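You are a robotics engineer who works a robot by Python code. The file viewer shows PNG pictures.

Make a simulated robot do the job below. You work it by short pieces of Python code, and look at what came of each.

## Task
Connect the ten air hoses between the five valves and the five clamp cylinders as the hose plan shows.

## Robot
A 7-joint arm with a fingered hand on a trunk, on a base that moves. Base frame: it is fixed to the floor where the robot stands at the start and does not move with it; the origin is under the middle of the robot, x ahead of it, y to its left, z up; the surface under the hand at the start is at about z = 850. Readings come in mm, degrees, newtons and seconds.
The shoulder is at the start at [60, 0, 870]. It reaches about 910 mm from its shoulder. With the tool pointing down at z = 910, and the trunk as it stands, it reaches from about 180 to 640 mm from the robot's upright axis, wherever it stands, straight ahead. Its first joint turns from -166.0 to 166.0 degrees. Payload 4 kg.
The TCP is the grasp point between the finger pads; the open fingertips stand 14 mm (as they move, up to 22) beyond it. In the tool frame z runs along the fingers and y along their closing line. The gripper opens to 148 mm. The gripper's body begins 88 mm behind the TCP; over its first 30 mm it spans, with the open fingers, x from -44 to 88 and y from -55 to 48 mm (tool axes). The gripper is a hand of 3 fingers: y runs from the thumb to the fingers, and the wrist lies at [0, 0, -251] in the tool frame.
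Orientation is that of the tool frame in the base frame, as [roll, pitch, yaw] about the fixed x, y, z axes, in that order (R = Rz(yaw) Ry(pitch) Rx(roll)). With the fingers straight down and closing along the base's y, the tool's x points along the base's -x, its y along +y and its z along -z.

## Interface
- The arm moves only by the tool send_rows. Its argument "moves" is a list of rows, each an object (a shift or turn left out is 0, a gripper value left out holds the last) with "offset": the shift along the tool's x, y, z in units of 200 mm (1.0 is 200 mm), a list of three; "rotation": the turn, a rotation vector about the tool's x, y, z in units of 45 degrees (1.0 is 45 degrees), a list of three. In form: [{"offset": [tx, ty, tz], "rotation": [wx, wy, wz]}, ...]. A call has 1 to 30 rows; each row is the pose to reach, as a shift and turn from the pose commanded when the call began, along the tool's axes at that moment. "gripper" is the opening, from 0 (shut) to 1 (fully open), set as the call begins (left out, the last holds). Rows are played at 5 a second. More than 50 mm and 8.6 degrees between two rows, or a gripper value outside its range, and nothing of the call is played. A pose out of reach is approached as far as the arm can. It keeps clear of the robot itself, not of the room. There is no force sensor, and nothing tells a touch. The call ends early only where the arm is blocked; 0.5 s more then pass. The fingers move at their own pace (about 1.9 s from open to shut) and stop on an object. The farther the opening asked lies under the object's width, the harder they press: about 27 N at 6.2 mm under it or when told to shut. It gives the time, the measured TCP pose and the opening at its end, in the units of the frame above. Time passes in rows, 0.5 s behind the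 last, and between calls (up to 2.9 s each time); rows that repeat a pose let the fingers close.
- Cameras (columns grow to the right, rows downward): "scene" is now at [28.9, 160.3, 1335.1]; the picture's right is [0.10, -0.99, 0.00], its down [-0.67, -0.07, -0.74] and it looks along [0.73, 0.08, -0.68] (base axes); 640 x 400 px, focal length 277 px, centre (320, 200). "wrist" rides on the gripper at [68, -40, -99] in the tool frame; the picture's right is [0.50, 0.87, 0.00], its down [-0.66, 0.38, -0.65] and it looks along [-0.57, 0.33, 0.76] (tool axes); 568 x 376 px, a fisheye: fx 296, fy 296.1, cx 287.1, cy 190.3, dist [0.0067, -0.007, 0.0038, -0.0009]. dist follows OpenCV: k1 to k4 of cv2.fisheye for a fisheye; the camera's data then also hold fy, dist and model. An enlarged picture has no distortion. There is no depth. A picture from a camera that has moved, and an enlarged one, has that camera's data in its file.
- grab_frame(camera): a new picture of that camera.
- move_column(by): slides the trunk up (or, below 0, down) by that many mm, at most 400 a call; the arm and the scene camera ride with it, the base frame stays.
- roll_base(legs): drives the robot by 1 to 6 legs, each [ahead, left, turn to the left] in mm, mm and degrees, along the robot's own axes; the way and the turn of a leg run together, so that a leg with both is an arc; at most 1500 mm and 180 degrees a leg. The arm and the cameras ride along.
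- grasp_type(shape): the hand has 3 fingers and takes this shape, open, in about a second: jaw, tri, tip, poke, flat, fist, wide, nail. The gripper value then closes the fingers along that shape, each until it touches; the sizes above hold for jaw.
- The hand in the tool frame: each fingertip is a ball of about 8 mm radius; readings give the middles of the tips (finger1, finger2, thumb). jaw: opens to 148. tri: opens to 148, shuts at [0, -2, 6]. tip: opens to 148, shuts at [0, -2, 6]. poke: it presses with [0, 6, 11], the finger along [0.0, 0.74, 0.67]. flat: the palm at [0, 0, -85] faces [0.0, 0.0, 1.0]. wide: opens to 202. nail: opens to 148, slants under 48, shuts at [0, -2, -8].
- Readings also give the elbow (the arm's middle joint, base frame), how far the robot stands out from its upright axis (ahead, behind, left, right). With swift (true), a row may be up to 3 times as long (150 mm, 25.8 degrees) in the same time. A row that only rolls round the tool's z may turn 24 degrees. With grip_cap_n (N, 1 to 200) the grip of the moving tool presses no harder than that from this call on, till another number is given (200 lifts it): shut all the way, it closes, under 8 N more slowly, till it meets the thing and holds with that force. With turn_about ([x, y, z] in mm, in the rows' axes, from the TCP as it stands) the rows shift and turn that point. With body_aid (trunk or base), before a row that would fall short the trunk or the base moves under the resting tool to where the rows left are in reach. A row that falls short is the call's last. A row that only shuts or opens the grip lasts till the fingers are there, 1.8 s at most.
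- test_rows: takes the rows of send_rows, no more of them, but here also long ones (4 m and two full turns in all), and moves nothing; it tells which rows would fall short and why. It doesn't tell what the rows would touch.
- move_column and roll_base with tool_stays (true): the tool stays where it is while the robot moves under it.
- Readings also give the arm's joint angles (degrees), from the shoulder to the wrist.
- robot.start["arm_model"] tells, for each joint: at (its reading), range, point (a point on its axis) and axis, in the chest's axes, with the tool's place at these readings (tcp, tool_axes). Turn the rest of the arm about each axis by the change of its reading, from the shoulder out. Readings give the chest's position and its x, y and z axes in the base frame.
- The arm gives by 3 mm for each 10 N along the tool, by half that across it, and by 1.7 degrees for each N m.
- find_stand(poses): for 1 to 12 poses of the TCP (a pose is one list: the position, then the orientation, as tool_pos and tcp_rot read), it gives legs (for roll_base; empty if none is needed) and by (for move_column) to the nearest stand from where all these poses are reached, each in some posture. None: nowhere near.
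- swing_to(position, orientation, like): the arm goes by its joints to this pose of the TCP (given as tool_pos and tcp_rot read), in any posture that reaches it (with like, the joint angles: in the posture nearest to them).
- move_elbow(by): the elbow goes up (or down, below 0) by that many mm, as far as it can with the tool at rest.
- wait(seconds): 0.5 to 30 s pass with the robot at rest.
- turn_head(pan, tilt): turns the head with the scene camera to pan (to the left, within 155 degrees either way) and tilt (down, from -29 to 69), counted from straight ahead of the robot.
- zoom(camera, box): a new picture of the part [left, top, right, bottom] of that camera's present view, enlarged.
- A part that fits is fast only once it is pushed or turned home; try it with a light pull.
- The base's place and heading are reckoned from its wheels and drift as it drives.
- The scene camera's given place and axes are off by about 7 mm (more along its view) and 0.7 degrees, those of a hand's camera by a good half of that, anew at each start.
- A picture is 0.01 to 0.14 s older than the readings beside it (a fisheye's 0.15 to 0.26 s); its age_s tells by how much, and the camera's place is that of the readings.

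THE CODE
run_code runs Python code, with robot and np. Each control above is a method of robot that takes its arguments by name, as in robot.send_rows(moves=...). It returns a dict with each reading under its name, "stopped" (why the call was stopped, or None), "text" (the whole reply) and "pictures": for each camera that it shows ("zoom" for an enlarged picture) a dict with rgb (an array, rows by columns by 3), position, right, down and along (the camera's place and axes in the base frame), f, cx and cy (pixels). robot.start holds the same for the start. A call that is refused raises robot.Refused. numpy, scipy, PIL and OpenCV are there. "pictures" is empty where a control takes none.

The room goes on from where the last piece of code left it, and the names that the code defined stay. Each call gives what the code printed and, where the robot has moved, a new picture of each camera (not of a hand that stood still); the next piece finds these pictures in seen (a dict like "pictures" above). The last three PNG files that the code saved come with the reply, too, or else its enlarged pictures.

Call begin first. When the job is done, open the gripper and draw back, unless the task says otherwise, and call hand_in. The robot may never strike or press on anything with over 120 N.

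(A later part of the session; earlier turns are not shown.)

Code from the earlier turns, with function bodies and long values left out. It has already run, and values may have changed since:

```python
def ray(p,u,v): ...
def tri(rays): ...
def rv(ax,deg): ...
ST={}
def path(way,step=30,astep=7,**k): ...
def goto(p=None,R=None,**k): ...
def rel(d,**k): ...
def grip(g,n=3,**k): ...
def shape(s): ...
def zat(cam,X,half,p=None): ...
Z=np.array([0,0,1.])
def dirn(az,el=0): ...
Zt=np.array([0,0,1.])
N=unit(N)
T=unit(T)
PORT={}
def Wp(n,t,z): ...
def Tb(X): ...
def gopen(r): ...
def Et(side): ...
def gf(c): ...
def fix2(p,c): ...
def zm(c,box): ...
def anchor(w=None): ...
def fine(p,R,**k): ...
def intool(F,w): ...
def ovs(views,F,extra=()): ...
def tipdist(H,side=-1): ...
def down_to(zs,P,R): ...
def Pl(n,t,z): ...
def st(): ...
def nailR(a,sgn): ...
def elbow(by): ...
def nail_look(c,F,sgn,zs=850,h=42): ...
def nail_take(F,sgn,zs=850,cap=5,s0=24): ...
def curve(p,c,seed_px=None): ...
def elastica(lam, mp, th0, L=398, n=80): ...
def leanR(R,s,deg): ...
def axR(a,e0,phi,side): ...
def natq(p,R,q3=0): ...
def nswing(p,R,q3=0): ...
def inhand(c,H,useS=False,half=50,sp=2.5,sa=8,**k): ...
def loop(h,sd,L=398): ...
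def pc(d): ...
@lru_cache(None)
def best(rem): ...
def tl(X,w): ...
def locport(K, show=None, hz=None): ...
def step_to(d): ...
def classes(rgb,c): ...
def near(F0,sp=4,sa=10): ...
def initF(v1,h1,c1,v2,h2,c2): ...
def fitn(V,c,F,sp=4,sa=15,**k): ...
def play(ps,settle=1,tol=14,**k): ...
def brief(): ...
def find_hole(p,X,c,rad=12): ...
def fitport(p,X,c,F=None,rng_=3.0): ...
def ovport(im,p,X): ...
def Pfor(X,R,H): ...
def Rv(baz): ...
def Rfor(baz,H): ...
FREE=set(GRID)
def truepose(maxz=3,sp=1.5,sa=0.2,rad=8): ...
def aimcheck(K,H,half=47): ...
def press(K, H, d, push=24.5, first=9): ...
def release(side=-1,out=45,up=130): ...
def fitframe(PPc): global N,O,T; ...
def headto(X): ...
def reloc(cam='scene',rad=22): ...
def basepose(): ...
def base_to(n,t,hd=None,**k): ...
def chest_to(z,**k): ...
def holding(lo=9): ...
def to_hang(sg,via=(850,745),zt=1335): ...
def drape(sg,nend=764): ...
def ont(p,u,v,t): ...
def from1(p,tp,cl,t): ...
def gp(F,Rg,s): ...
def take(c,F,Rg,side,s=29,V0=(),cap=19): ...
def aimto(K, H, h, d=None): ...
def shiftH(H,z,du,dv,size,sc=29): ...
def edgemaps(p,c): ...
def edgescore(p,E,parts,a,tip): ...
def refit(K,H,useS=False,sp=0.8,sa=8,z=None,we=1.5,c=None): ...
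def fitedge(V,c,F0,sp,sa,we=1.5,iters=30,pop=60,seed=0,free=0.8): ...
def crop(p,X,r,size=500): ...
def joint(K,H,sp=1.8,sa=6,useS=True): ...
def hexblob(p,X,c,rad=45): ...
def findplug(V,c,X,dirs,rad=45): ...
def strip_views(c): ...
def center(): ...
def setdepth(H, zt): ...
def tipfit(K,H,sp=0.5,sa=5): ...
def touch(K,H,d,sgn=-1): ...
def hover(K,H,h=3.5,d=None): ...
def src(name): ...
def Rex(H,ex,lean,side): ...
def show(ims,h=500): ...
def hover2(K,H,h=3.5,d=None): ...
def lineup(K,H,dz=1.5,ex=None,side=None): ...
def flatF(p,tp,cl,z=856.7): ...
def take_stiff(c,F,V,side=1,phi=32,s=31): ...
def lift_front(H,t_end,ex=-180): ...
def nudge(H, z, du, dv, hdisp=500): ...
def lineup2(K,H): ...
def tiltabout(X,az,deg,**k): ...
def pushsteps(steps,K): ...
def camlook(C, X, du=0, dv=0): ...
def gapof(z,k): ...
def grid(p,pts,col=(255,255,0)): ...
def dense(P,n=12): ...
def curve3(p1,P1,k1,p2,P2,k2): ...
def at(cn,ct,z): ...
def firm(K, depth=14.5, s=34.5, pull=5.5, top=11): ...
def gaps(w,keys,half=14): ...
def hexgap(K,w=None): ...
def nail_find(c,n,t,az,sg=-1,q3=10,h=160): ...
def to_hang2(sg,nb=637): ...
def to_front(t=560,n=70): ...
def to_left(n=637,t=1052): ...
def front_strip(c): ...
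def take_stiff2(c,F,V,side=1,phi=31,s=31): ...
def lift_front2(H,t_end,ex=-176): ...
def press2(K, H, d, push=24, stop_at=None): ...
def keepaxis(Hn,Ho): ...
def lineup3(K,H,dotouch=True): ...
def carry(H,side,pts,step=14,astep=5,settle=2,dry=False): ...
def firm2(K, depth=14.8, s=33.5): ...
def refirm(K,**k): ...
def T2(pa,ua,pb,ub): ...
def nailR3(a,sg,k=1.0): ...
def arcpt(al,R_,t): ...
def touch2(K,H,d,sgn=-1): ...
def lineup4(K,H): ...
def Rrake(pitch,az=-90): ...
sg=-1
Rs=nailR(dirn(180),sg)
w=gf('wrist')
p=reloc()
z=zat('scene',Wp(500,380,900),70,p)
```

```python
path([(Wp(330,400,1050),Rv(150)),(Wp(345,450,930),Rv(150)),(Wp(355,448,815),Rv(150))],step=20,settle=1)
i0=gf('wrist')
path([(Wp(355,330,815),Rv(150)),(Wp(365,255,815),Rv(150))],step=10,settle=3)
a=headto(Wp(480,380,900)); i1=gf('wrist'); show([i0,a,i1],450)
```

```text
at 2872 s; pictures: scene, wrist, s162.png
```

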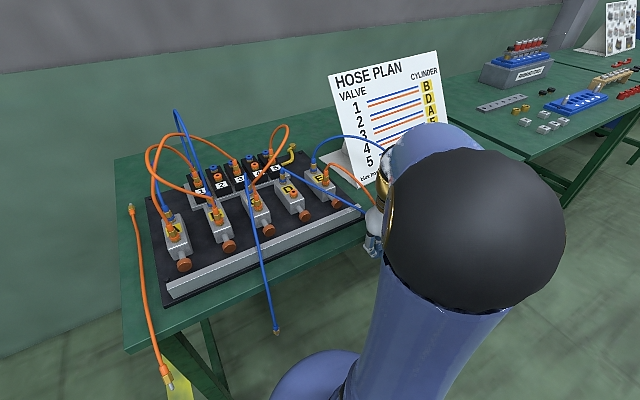

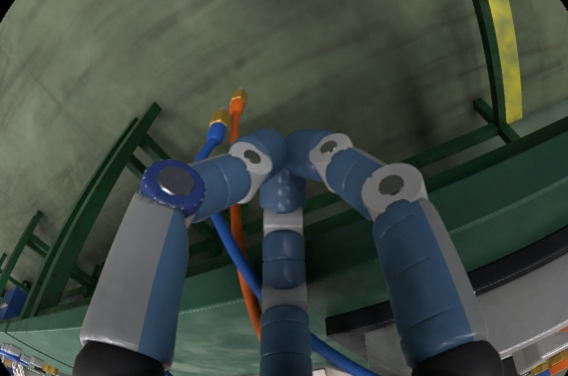

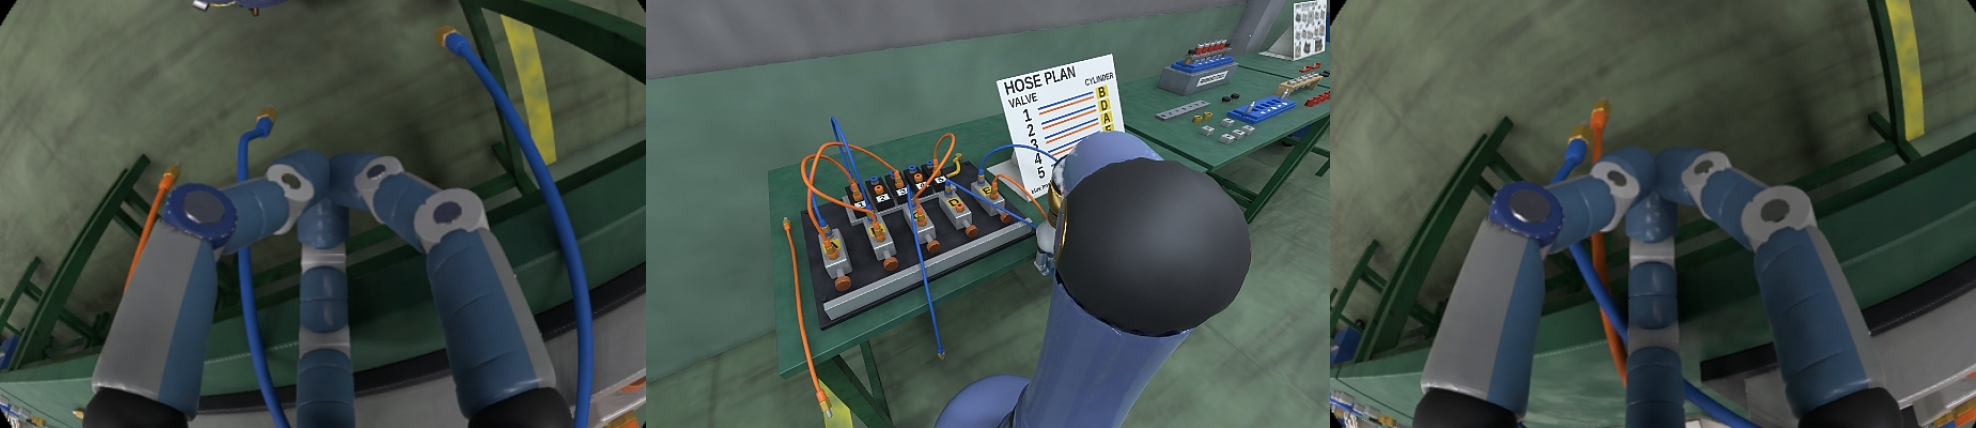

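```python
path([(Wp(345,300,818),Rv(150)),(Wp(338,400,822),Rv(150)),(Wp(330,440,840),Rv(150)),(Wp(320,430,1000),Rv(150)),(Wp(370,290,1080),Rv(120))],step=12,settle=2)
p=headto(Wp(500,420,900)); z=zat('scene',Wp(500,380,900),70,p); show([p,z],600)
```

```text
at 2886 s; pictures: scene, wrist, s163.png
```

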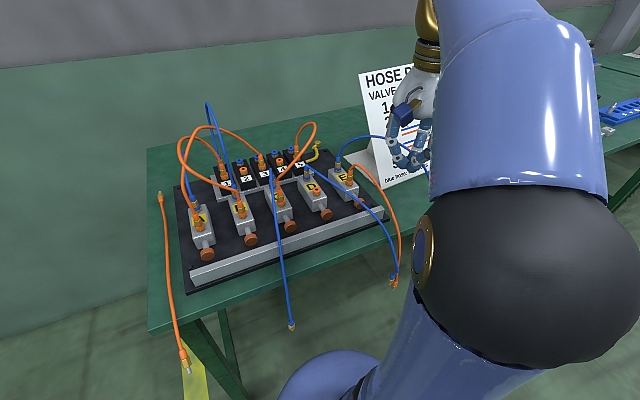

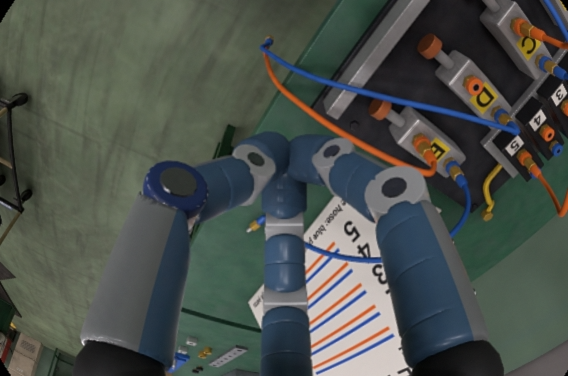

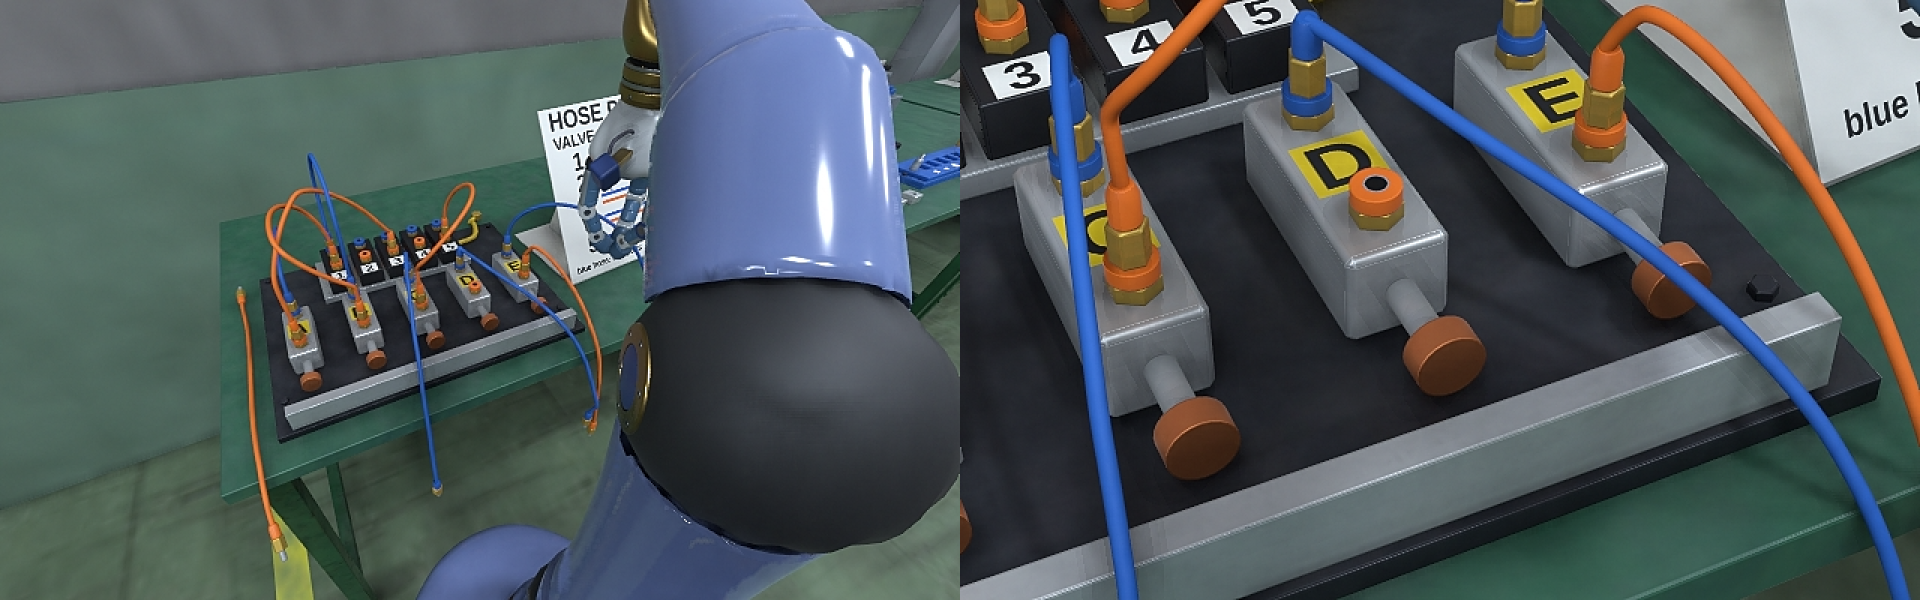

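```python
goto(Wp(340,474,1060),Rv(120)); base_to(15,520,0)
b=basepose(); goto(Wp(360,330,1070),Rv(120)); p=reloc(); brief()
X=Wp(335,730,806); Rg=axR(dirn(0,48),dirn(180)+Z,32,1)
path([(Wp(340,560,1060),Rg),(Wp(330,745,1020),Rg)]); grip(gopen(30),2,grip_cap_n=8)
goto(Wp(320,750,875),Rg,settle=2); w=anchor(); V=[zat('wrist',X,65,w)]
goto(Wp(345,715,870),Rv(175),settle=2); w=anchor(); V.insert(0,zat('wrist',X,65,w))
F=findplug(V,'o',X,[dirn(0,45),dirn(0,85)]); brief(); show(ovs(V,F)+[w],500)
```

```text
t 2889.6 tcp [ 299.3  527.5 1061.4] err [0. 0. 0.] gap 0.0 q [ 22 -21  15  98   6 102  -8] base [ 15.1 516.5] hd 0.3 chest 882 
frame from 6 shift [-0.7  0.5] turn 0.01 res 0.37
t 2891.5 tcp [ 360.6  331.3 1069.3] err [ 0.   1.7 -0.7] gap 0.0 q [ 29   0  -4  79   0 102 -33] base [ 15.9 516. ] hd 0.3 chest 882 
hex at [334.3 734.  802.9] [0.21, 0.21]
tip [319.4 733.4 788.6] hosedir az,el [ 2.1 46.8] score 1049
t 2901.3 tcp [344.1 715.  871.3] err [-0.3  0.9  0.2] gap 43.9 q [ -2  -3  33 116   2  66 -21] base [ 15.9 516. ] hd 0.3 chest 882
at 2901 s; pictures: scene, wrist, s164.png
```

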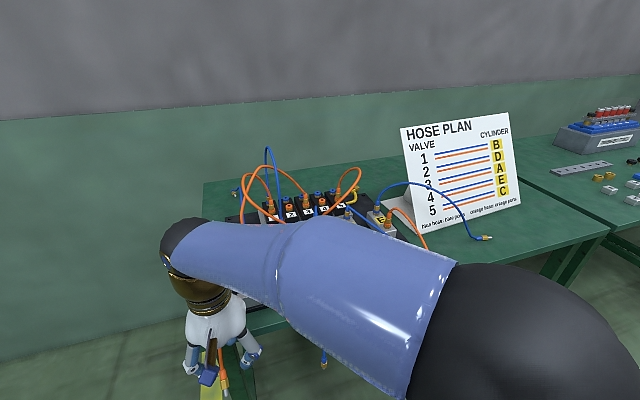

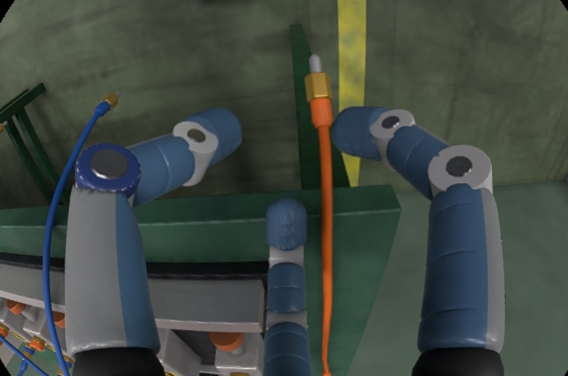

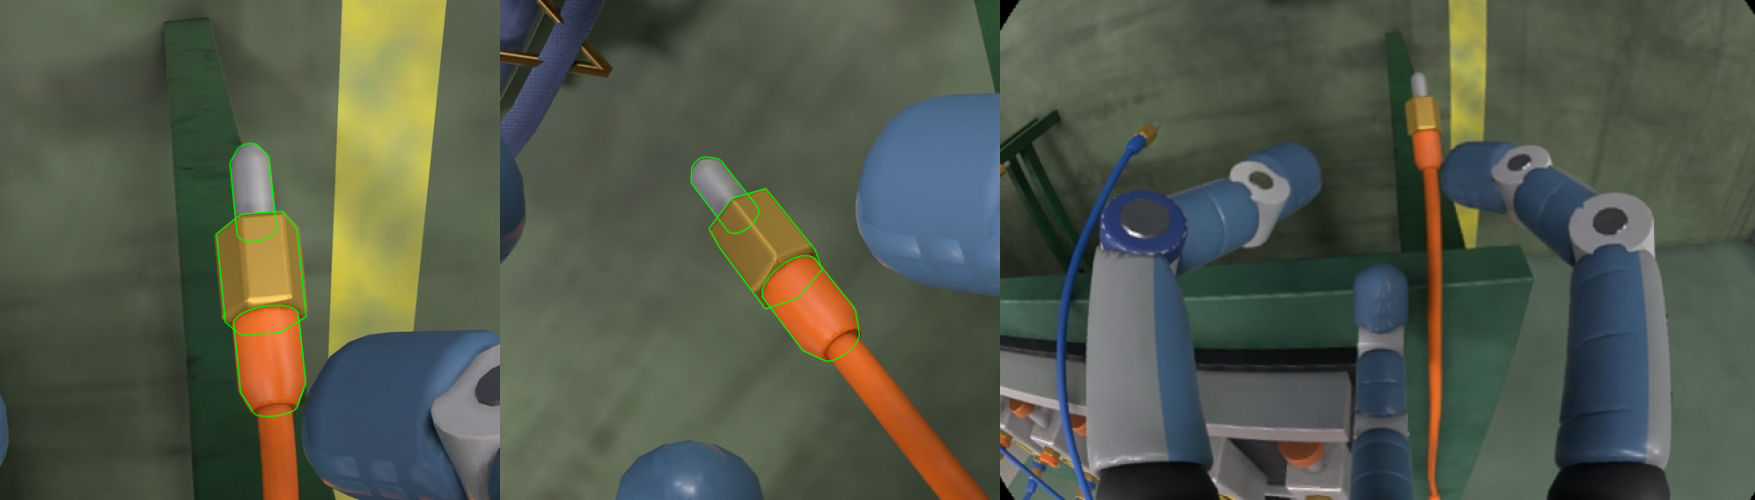

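```python
goto(Wp(315,730,900),Rv(150),step=15)
H,ims=take_stiff2('o',F,V,side=1,phi=30,s=28)
chest_to(1110,tool_stays=True); holding(5); brief()
K='Do'
pts1=[(326,735,930,0,34),(375,735,1080,0,36),(400,735,1200,0,32),(385,735,1250,-30,30),(350,680,1250,-80,30),(360,580,1250,-130,32),(420,460,1240,-170,32)]
pts2=[(450,410,1130,-170,30),(500,392,1030,-170,18),(540,384,975,-170,5),(548,382,958,-170,0)]
carry(H,1,pts1+pts2,dry=True)
show(ims,500)
```

```text
tip [319.4 732.7 789.6] hosedir az,el [ 2.2 46.9] score 1470
gap 24.9 r [19.4 20.8 20.6] z [5.3 5.9 5.6] tcp [341.8 734.3 815.5] err [ 0.9  0.7 -0.1]
gap 11.0 r [11.9 10.5 10.7] z [5.1 5.1 4.3] tcp [341.6 734.4 815.5] err [ 0.8  0.8 -0.2]
tip [324.2 735.2 785.7] hosedir az,el [ 1.3 54.8] score 246 | in tool [  1.5 -10.2  33. ] [-0.01, 0.375, -0.927] phi 22.0
s [31.8 31.5 26.4] up [-4.5 -3.1 11.2] lat [  9.1 -10.7  -1.7] d [10.1 11.2 11.4]
t 2912.4 tcp [341.4 734.  816. ] err [0.5 0.4 0.3] gap 11.0 q [  1  14  40 112  -2  69  40] base [ 15.9 516. ] hd 0.3 chest 882 
t 2916.4 tcp [341.9 734.2 815.7] err [0. 0. 0.] gap 10.2 q [-11  43  27 119 -20  35  52] base [ 15.9 516. ] hd 0.3 chest 1109 
every row is in reach
fingertips at the last pose, as now bent (base frame): [[416.0, 521.0, 991.0], [408.0, 539.0, 991.0], [426.0, 536.0, 985.0]]
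at 2916 s; pictures: scene, wrist, s165.png
```

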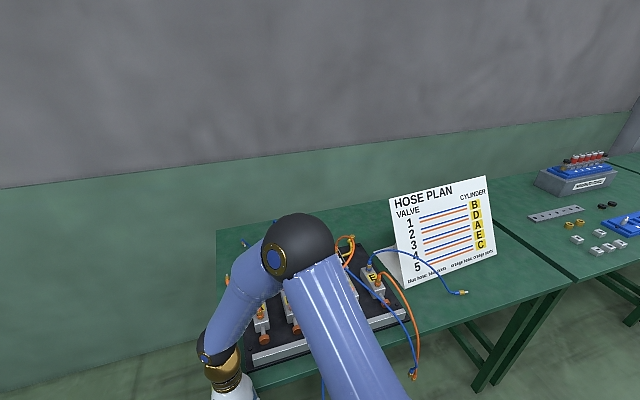

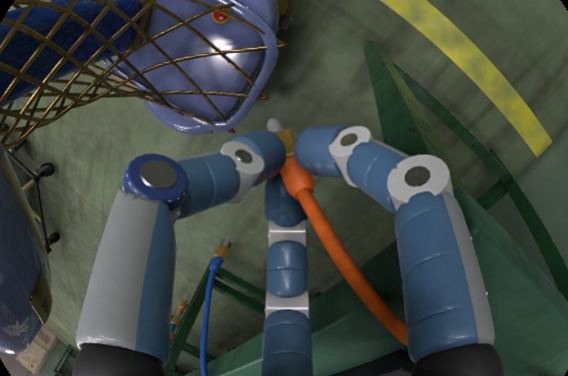

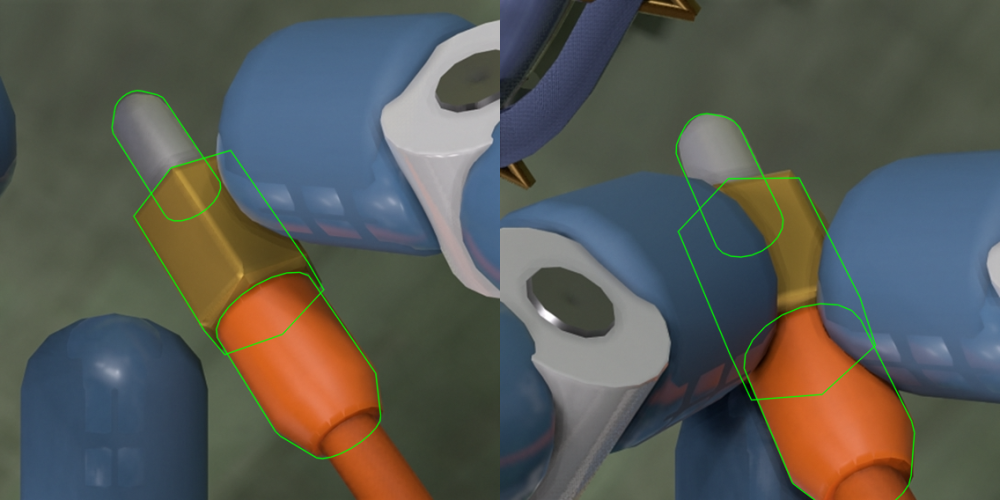

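```python
carry(H,1,pts1[:3],step=14,astep=4)
carry(H,1,pts1[3:],step=12,astep=4,settle=6)
w=gf('wrist'); a=headto(Wp(400,450,1000)); show([a,w],500)
```

```text
t 2924.6 tcp [ 414.3  733.7 1232.9] err [-1.5 -0.1  2.2] gap 10.5 q [ -1  18  39  72  -5 102  39] base [ 15.9 516. ] hd 0.3 chest 1109 
t 2936.7 tcp [ 403.2  459.6 1270.4] err [-1.1  1.2 -0.3] gap 11.1 q [ 33 -10  16  94   8  88 153] base [ 15.9 516. ] hd 0.3 chest 1109
at 2938 s; pictures: scene, wrist, s166.png
```

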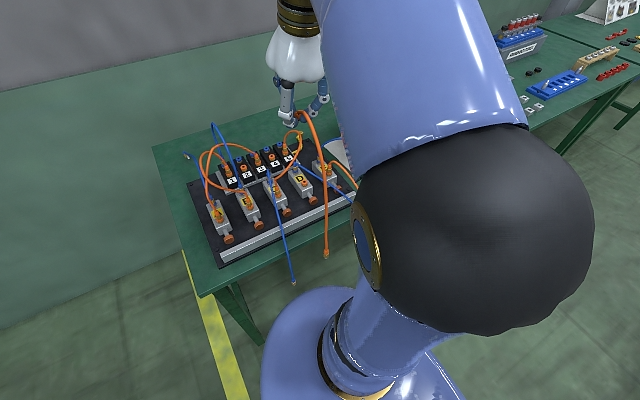

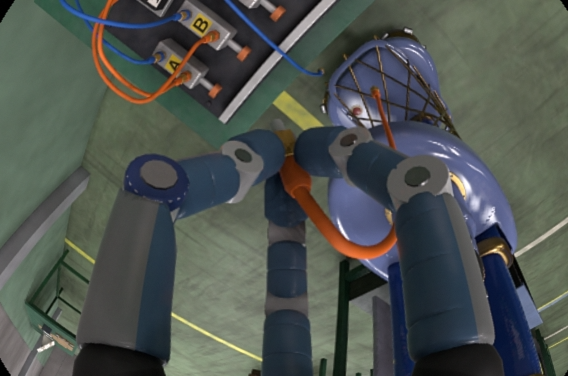

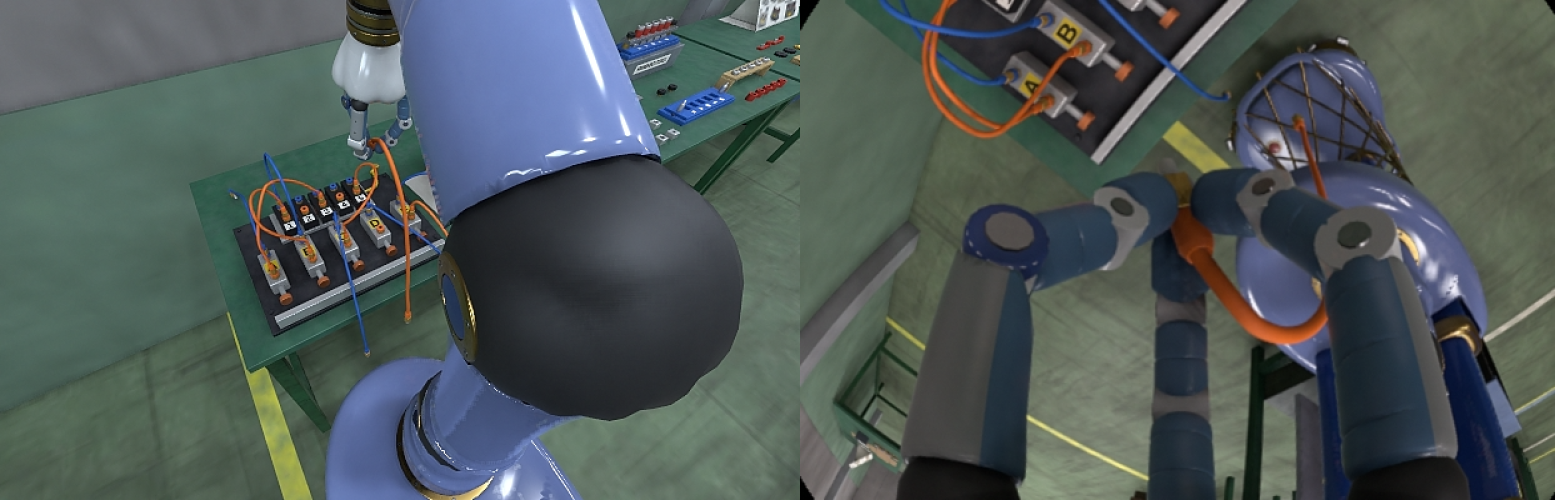

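```python
carry(H,1,pts2,step=14,astep=4)
a=headto(PORT[K]+30*Z)
H,ims=refit(K,H,useS=True,sp=1.5,sa=10)
show([a]+ims,500)
```

```text
t 2943.8 tcp [550.6 383.6 993.4] err [-0.  -0.1  1. ] gap 11.0 q [ 19  47  12  66 -15  89 164] base [ 15.9 516. ] hd 0.3 chest 1108 
refit tip [ 1.6 -6.9 35.3] moved [0.1 3.3 2.3] turn 6.1 phi 16.0 score 494
at 2945 s; pictures: scene, wrist, s167.png
```

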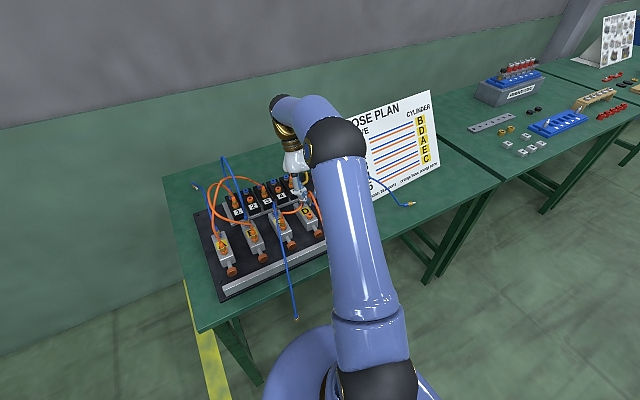

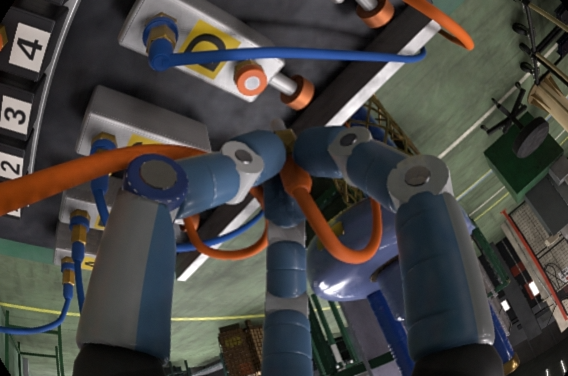

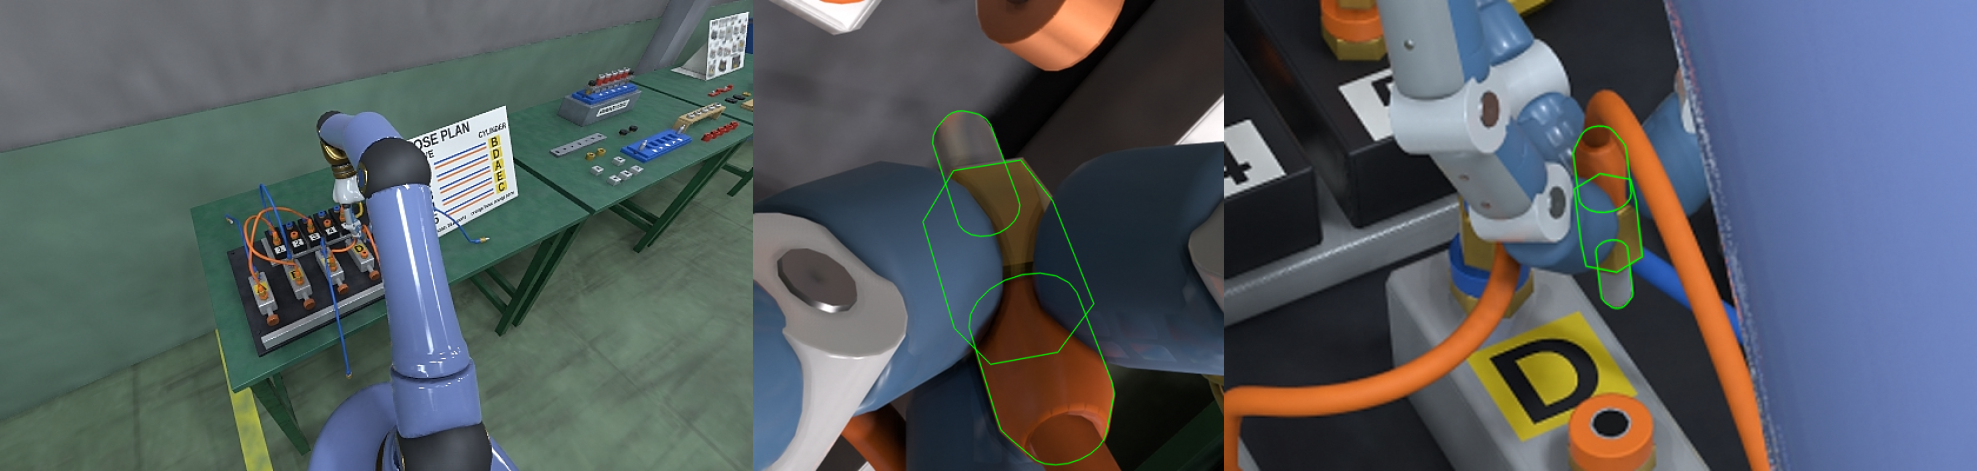

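```python
carry(H,1,[(548,382,934,-166,0)],step=8,astep=3)
aimto(K,H,9)
d,ims=hover2(K,H,h=3.0); z=zat('wrist',PORT[K]+10*Z,47); brief()
show(ims+[z],490)
```

```text
t 2946.2 tcp [551.3 384.6 970.4] err [0.6 0.9 0.5] gap 11.0 q [ 21  43  13  75 -15  78 161] base [ 15.9 516. ] hd 0.3 chest 1108 
aim Do ports 1 pnp [ 1.1 -0.3 -0.7] ring shift [0. 0.] (249) tip-hole [ 2.4 -0.9 17.9] tilt 0.2
aim Do ports 1 pnp [ 1.3 -0.3 -0.8] ring shift [-0.1  0.1] (225) tip-hole [-0.3  0.6  8.3] tilt 0.0
aim Do ports 1 pnp [ 0.6 -0.1 -0.4] ring shift [-0.4  0.3] (210) tip-hole [ 0.9 -0.6  3.6] tilt 0.1
t 2949.0 tcp [549.5 384.2 955.9] err [0.8 0.2 0.2] gap 11.0 q [ 20  44  12  77 -15  76 162] base [ 15.9 516. ] hd 0.3 chest 1108
at 2949 s; pictures: scene, wrist, s168.png
```

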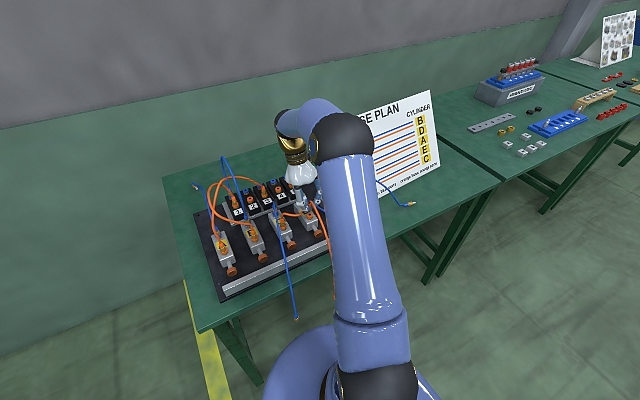

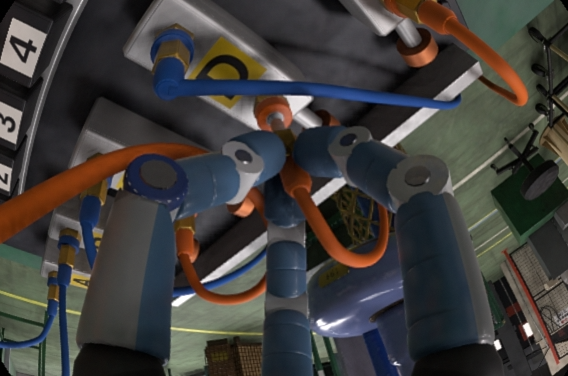

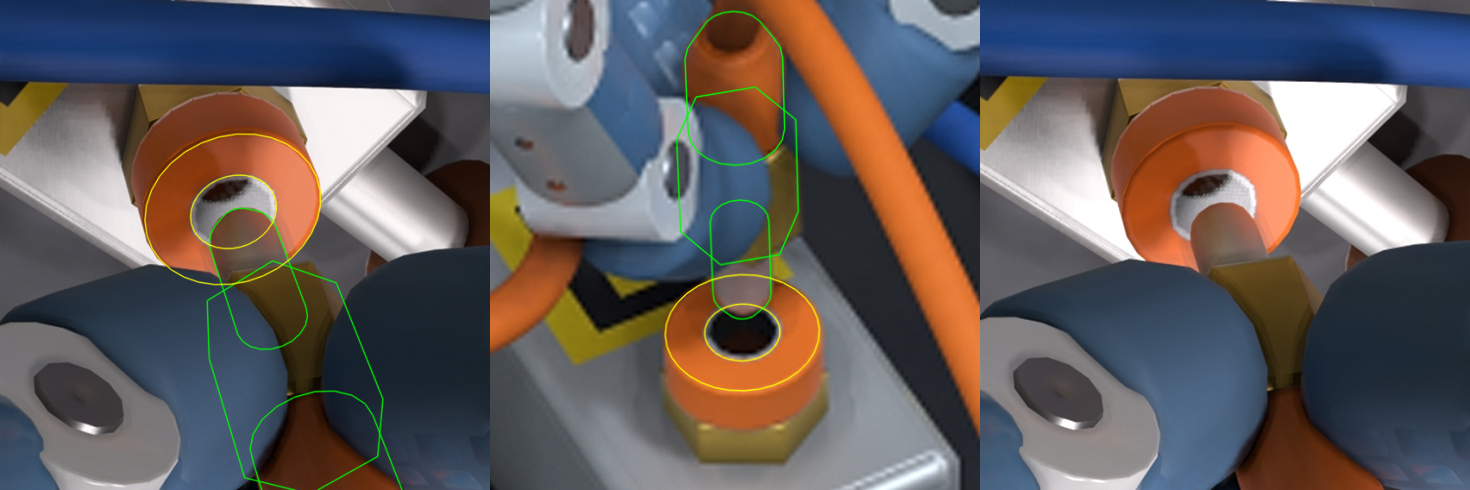

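```python
ok,im=press2(K,H,d); print(ok); brief()
show(im,490)
```

```text
cmd 5.0 reached 3.9 lateral [-0.7  1.1] gap 11.0
  cmd 12.0 reached 9.4 lateral [-1.5  0.3] gap 11.1
  cmd 18.0 reached 12.5 lateral [-0.3  0. ] gap 11.4
  cmd 22.0 reached 15.4 lateral [-0.8 -0.7] gap 11.2
  cmd 11.7 reached 14.4 lateral [-0.1 -0.3] gap 10.7
  cmd 21.4 reached 15.6 lateral [-0.5  0. ] gap 11.1
True
t 2958.7 tcp [548.3 385.  937.7] err [0.4 0.3 0.5] gap 11.0 q [ 21  45  13  78 -16  74 162] base [ 15.9 516. ] hd 0.3 chest 1107
at 2959 s; pictures: scene, wrist, s169.png
```

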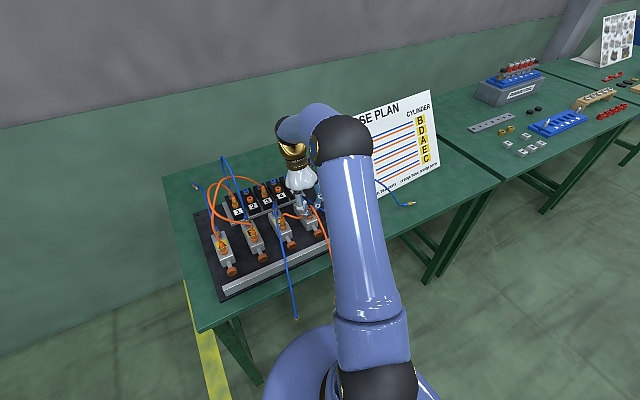

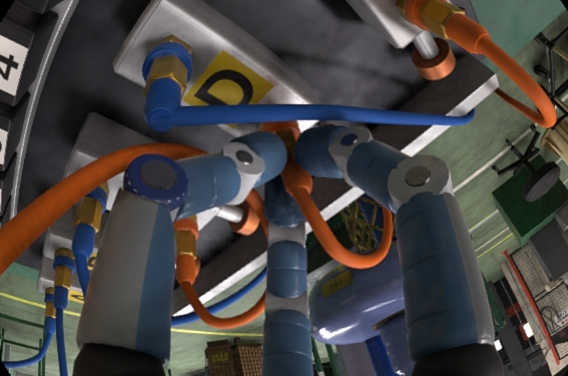

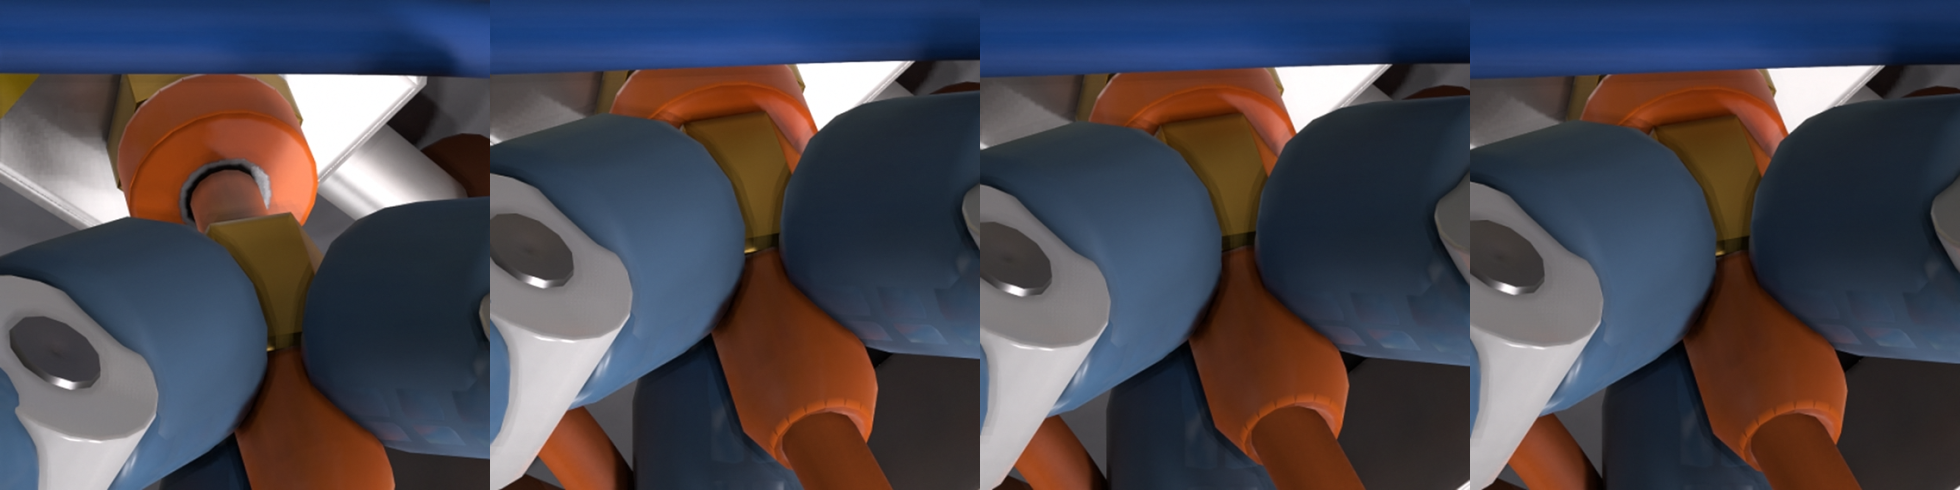

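```python
grip(gopen(21),4); p=Tb(ST['cp']); R=ST['cR']
path([(Wp(p[0]+3,p[1],p[2]+25),R),(Wp(p[0]+3,p[1],p[2]+70),R),(Wp(p[0]-20,p[1],p[2]+130),Rv(-45)),(Wp(470,380,1160),Rv(-30)),(Wp(380,280,1200),Rv(60))],step=12); FREE.discard(K); brief()
p=reloc(); z=zat('scene',Wp(600,450,980),95,p); show([p,z],600); print(sorted(FREE))
```

```text
t 2968.7 tcp [ 380.8  281.1 1200.3] err [0.8 1.1 0.3] gap 26.1 q [50  5 13 90 -1 86 23] base [ 15.9 516. ] hd 0.3 chest 1108 
frame from 5 shift [-0.8  0.2] turn -0.00 res 0.23
['2b', '2o', '3b', '4b', '4o', '5b']
at 2970 s; pictures: scene, wrist, s170.png
```

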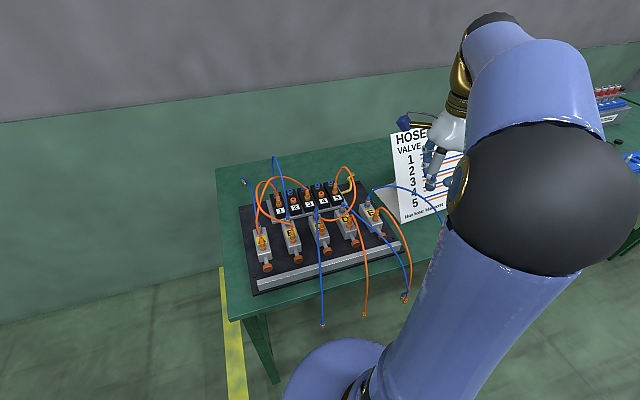

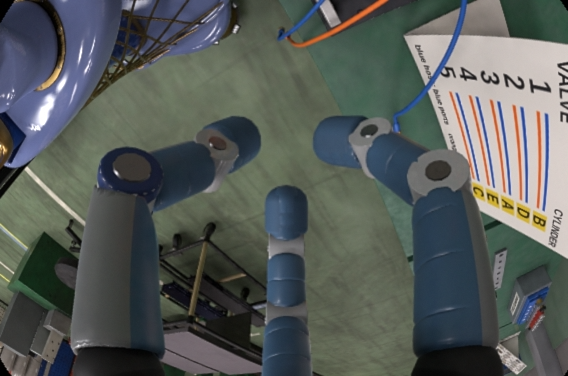

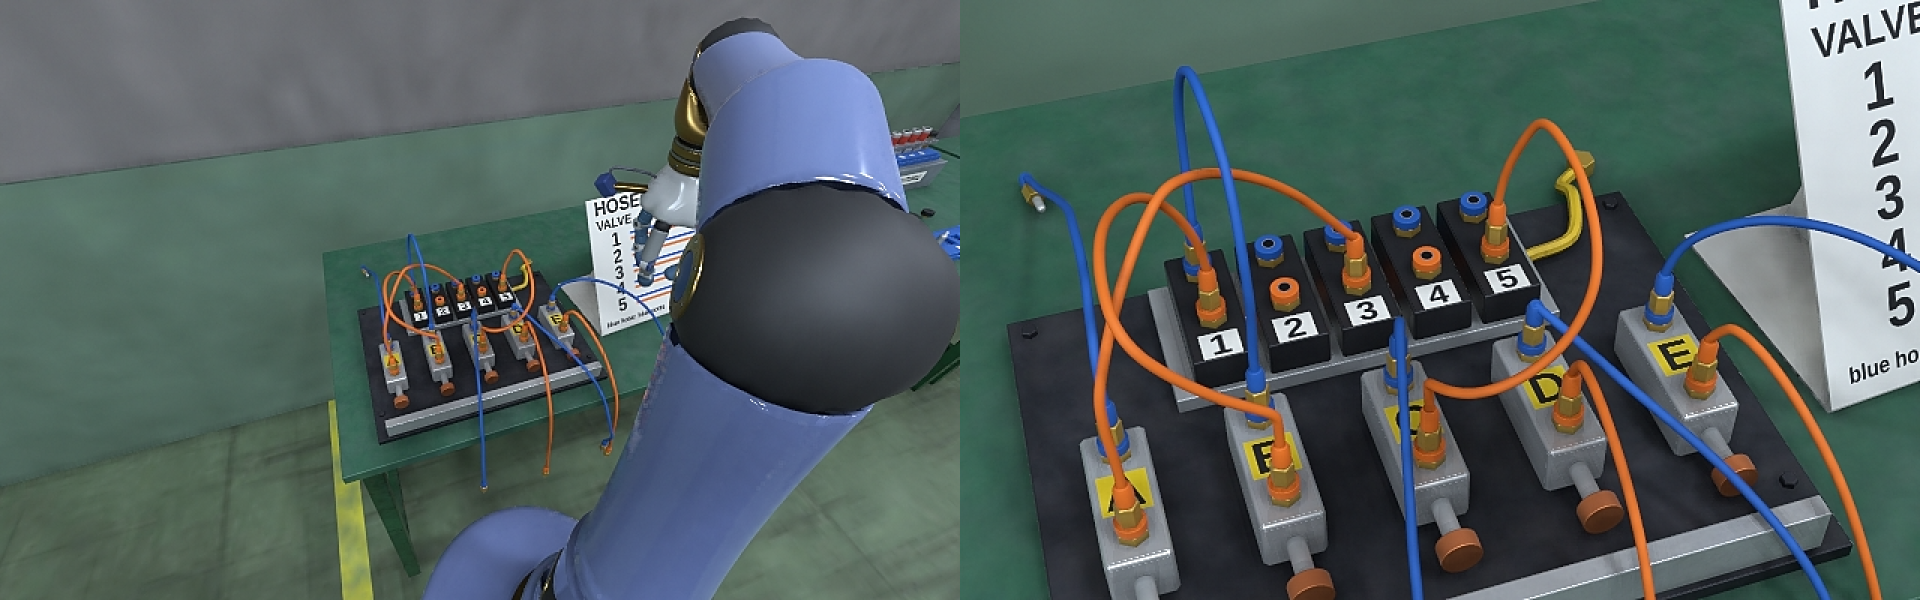

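```python
base_to(-100,480,0); chest_to(860)
b=basepose(); goto(Wp(230,250,1000),Rv(120)); p=reloc(); brief()
p=headto(Wp(345,400,720)); z=zat('scene',Wp(345,390,720),85,p); show([p,z],600); S1=z
```

```text
t 2971.2 tcp [ 264.5  244.6 1200.6] err [0. 0. 0.] gap 26.1 q [50  5 13 90 -1 86 23] base [-99.7 478.4] hd 0.3 chest 1108 
frame from 5 shift [-0.1 -1.4] turn -0.16 res 0.27
t 2976.9 tcp [230.7 250.7 998.4] err [ 0.   0.5 -1.6] gap 26.1 q [ 52   0  11  88   0  92 -40] base [-99.5 477.8] hd 0.5 chest 860
at 2979 s; pictures: scene, wrist, s171.png
```

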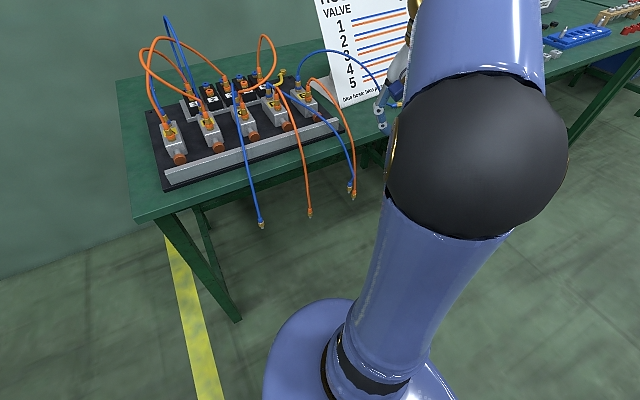

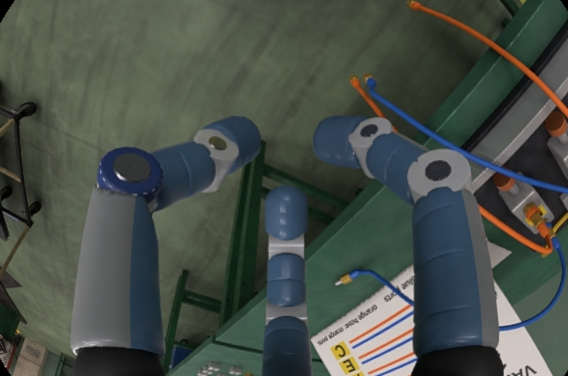

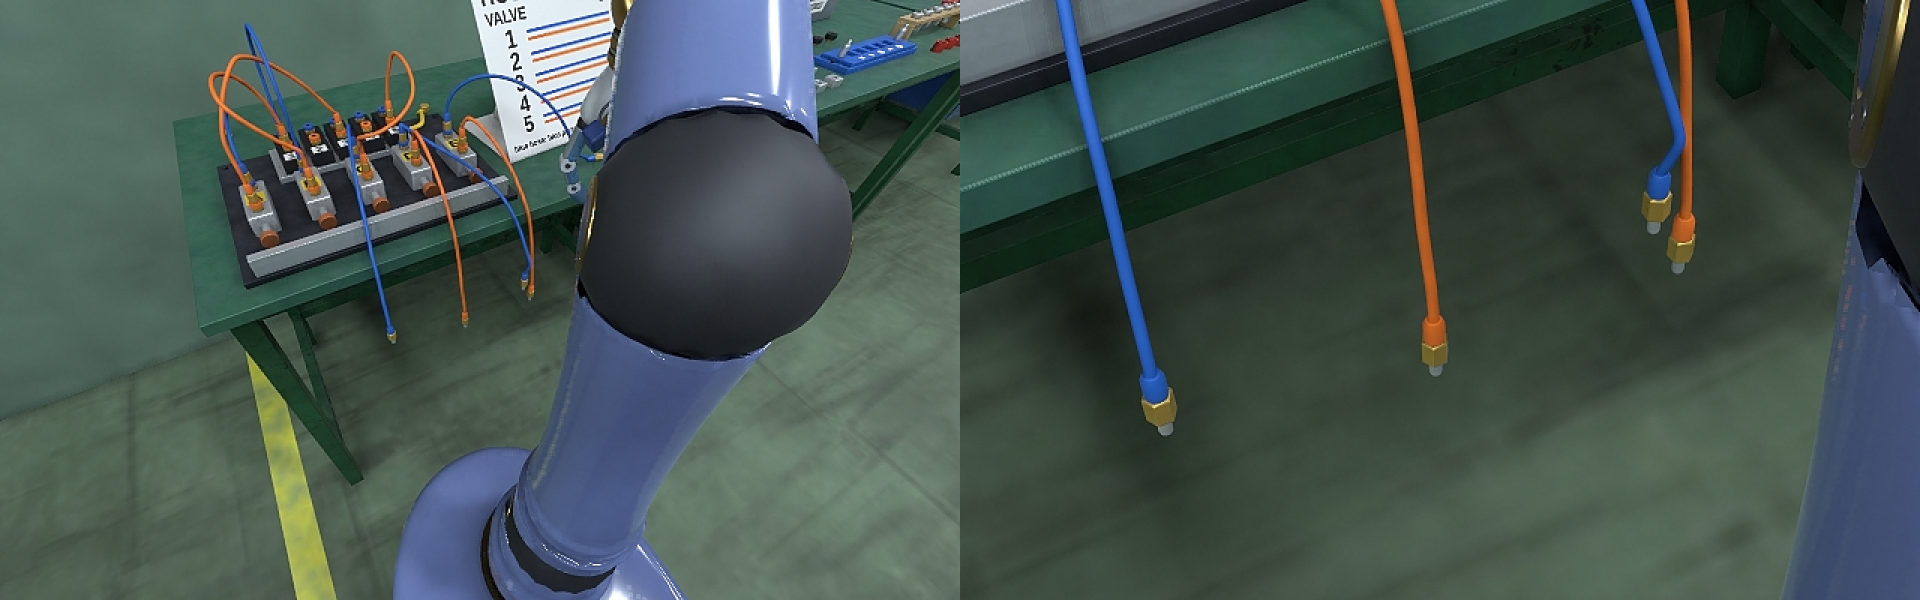

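```python
w=gf('wrist'); k=400/600
X,e=tri([ray(S1,474*k,354*k),ray(w,412,5)]); print(Tb(X),e)
for nm,u,u2 in [('Db',(697,210),(368,79)),('Eo',(721,250),(354,79))]:
    Y,e=tri([ray(S1,u[0]*k,u[1]*k),ray(w,*u2)]); print(nm,Tb(Y),e)
def tail_views(c,X,side=1,dirs=None):
    grip(gopen(30),2,grip_cap_n=8)
    R1=axR(dirn(0,80),dirn(180),30,side); R2=axR(dirn(0,80),dirn(180-side*50),30,side)
    P1=X-35*N+55*Z+side*10*T
    goto(Wp(240,Tb(X)[1],900),R1,step=25); goto(P1,R1,step=15,settle=2); w=anchor(); V=[zat('wrist',X,65,w)]
    R2=rv(Z,55*side)@R1
    goto(X-42*N+45*Z-side*12*T,axR(dirn(0,80),dirn(180),25,side)@rv(Zt,-55*side),step=12,settle=2); w=anchor(); V.insert(0,zat('wrist',X,65,w))
    F=findplug(V,c,X,dirs or [dirn(0,60),dirn(0,85)]); brief()
    return F,V,w
F,V,w=tail_views('o',X); show(ovs(V,F)+[w],500)
```

```text
[368.5 385.4 648.1] [1.1, 1.1]
Db [363.8 253.3 697.5] [0.82, 0.82]
Eo [363.1 234.  655.2] [0.97, 0.97]
hex at [362.8 386.9 655.9] [0.05, 0.05]
tip [362.5 387.  637. ] hosedir az,el [-148.6   89.4] score 791
t 2988.1 tcp [326.2 373.8 693.5] err [-0.4  0.3  0.1] gap 43.8 q [ 52  15  35 133 -10  21 -65] base [-99.5 477.8] hd 0.5 chest 860
at 2988 s; pictures: scene, wrist, s172.png
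```

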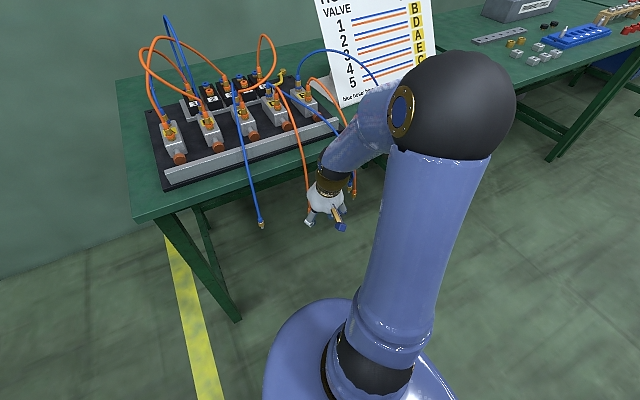

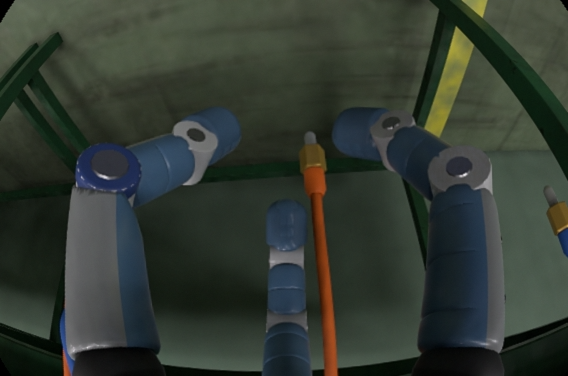

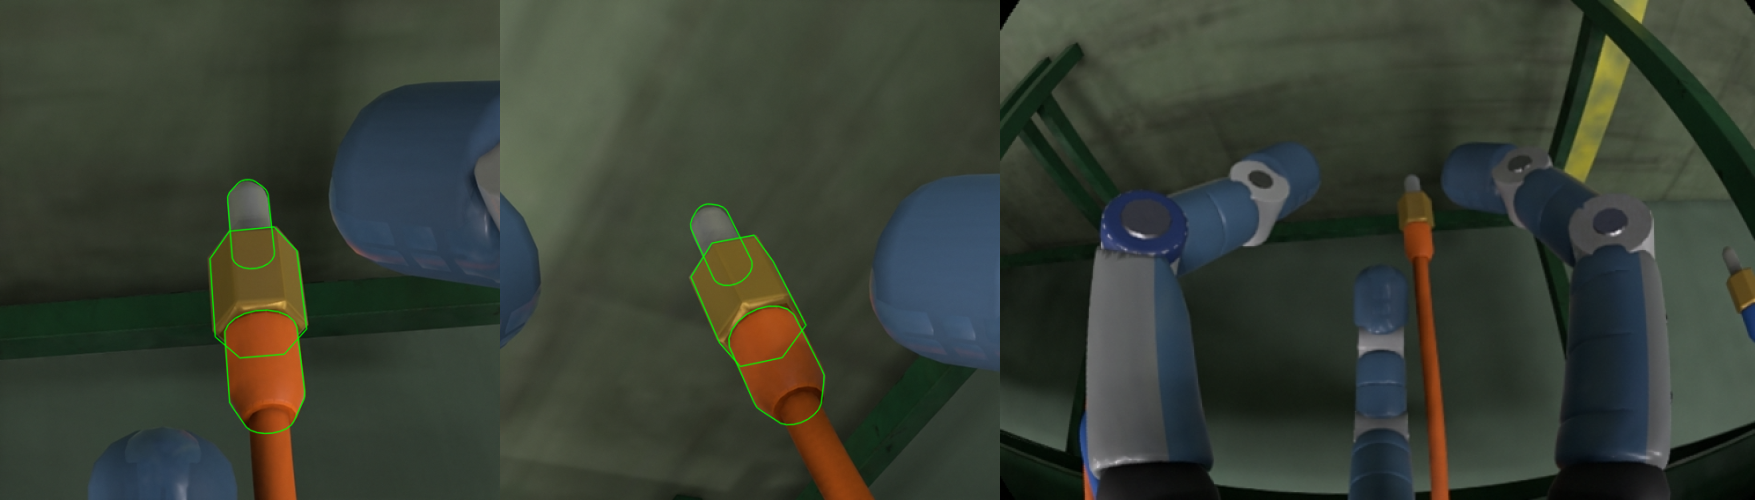

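```python
def take_tail(c,F,V,side=1,phi=33,s=28,e0=180):
    Rg=axR(F['a'],dirn(e0),phi,side); G=gp(F,Rg,s); E=Rg@Et(side)
    goto(G+42*E-10*Rg[:,2],Rg,step=10); grip(gopen(20),2,grip_cap_n=8)
    H,ims=take(c,F,Rg,side,s,V); brief(); return H,ims
rel(-15*N,step=8)
base_to(-150,478,tool_stays=True)
H,ims=take_tail('o',F,V,side=1)
show(ims+[gf('wrist')],500)
```

```text
t 2990.6 tcp [310.8 374.4 692.3] err [0. 0. 0.] gap 43.8 q [ 46  19  32 126 -14  23 -60] base [-154.7  483.9] hd 0.3 chest 860 
tip [362.5 387.2 636.9] hosedir az,el [174.8  89.1] score 1197
gap 23.9 r [19.6 19.6 20. ] z [5.8 6.3 6. ] tcp [360.  387.3 669.9] err [ 0.4  0.1 -0.6]
gap 10.0 r [11.3 12.6  9.3] z [5.2 4.8 3.9] tcp [360.  387.5 669.8] err [ 0.4  0.2 -0.6]
tip [369.6 385.8 637.3] hosedir az,el [164.4  78.9] score 160 | in tool [-1.9 -9.8 32.4] [0.06, 0.384, -0.921] phi 22.9
s [31.6 31.1 26.5] up [-3.3 -4.5 10.5] lat [ 10.  -10.7  -0.4] d [10.6 11.7 10.5]
t 3000.2 tcp [359.6 388.5 669.3] err [-0.   1.3 -1.2] gap 10.0 q [ 45  25  32 133  16  -7 -36] base [-154.6  484. ] hd 0.3 chest 860
at 3000 s; pictures: scene, wrist, s173.png
```

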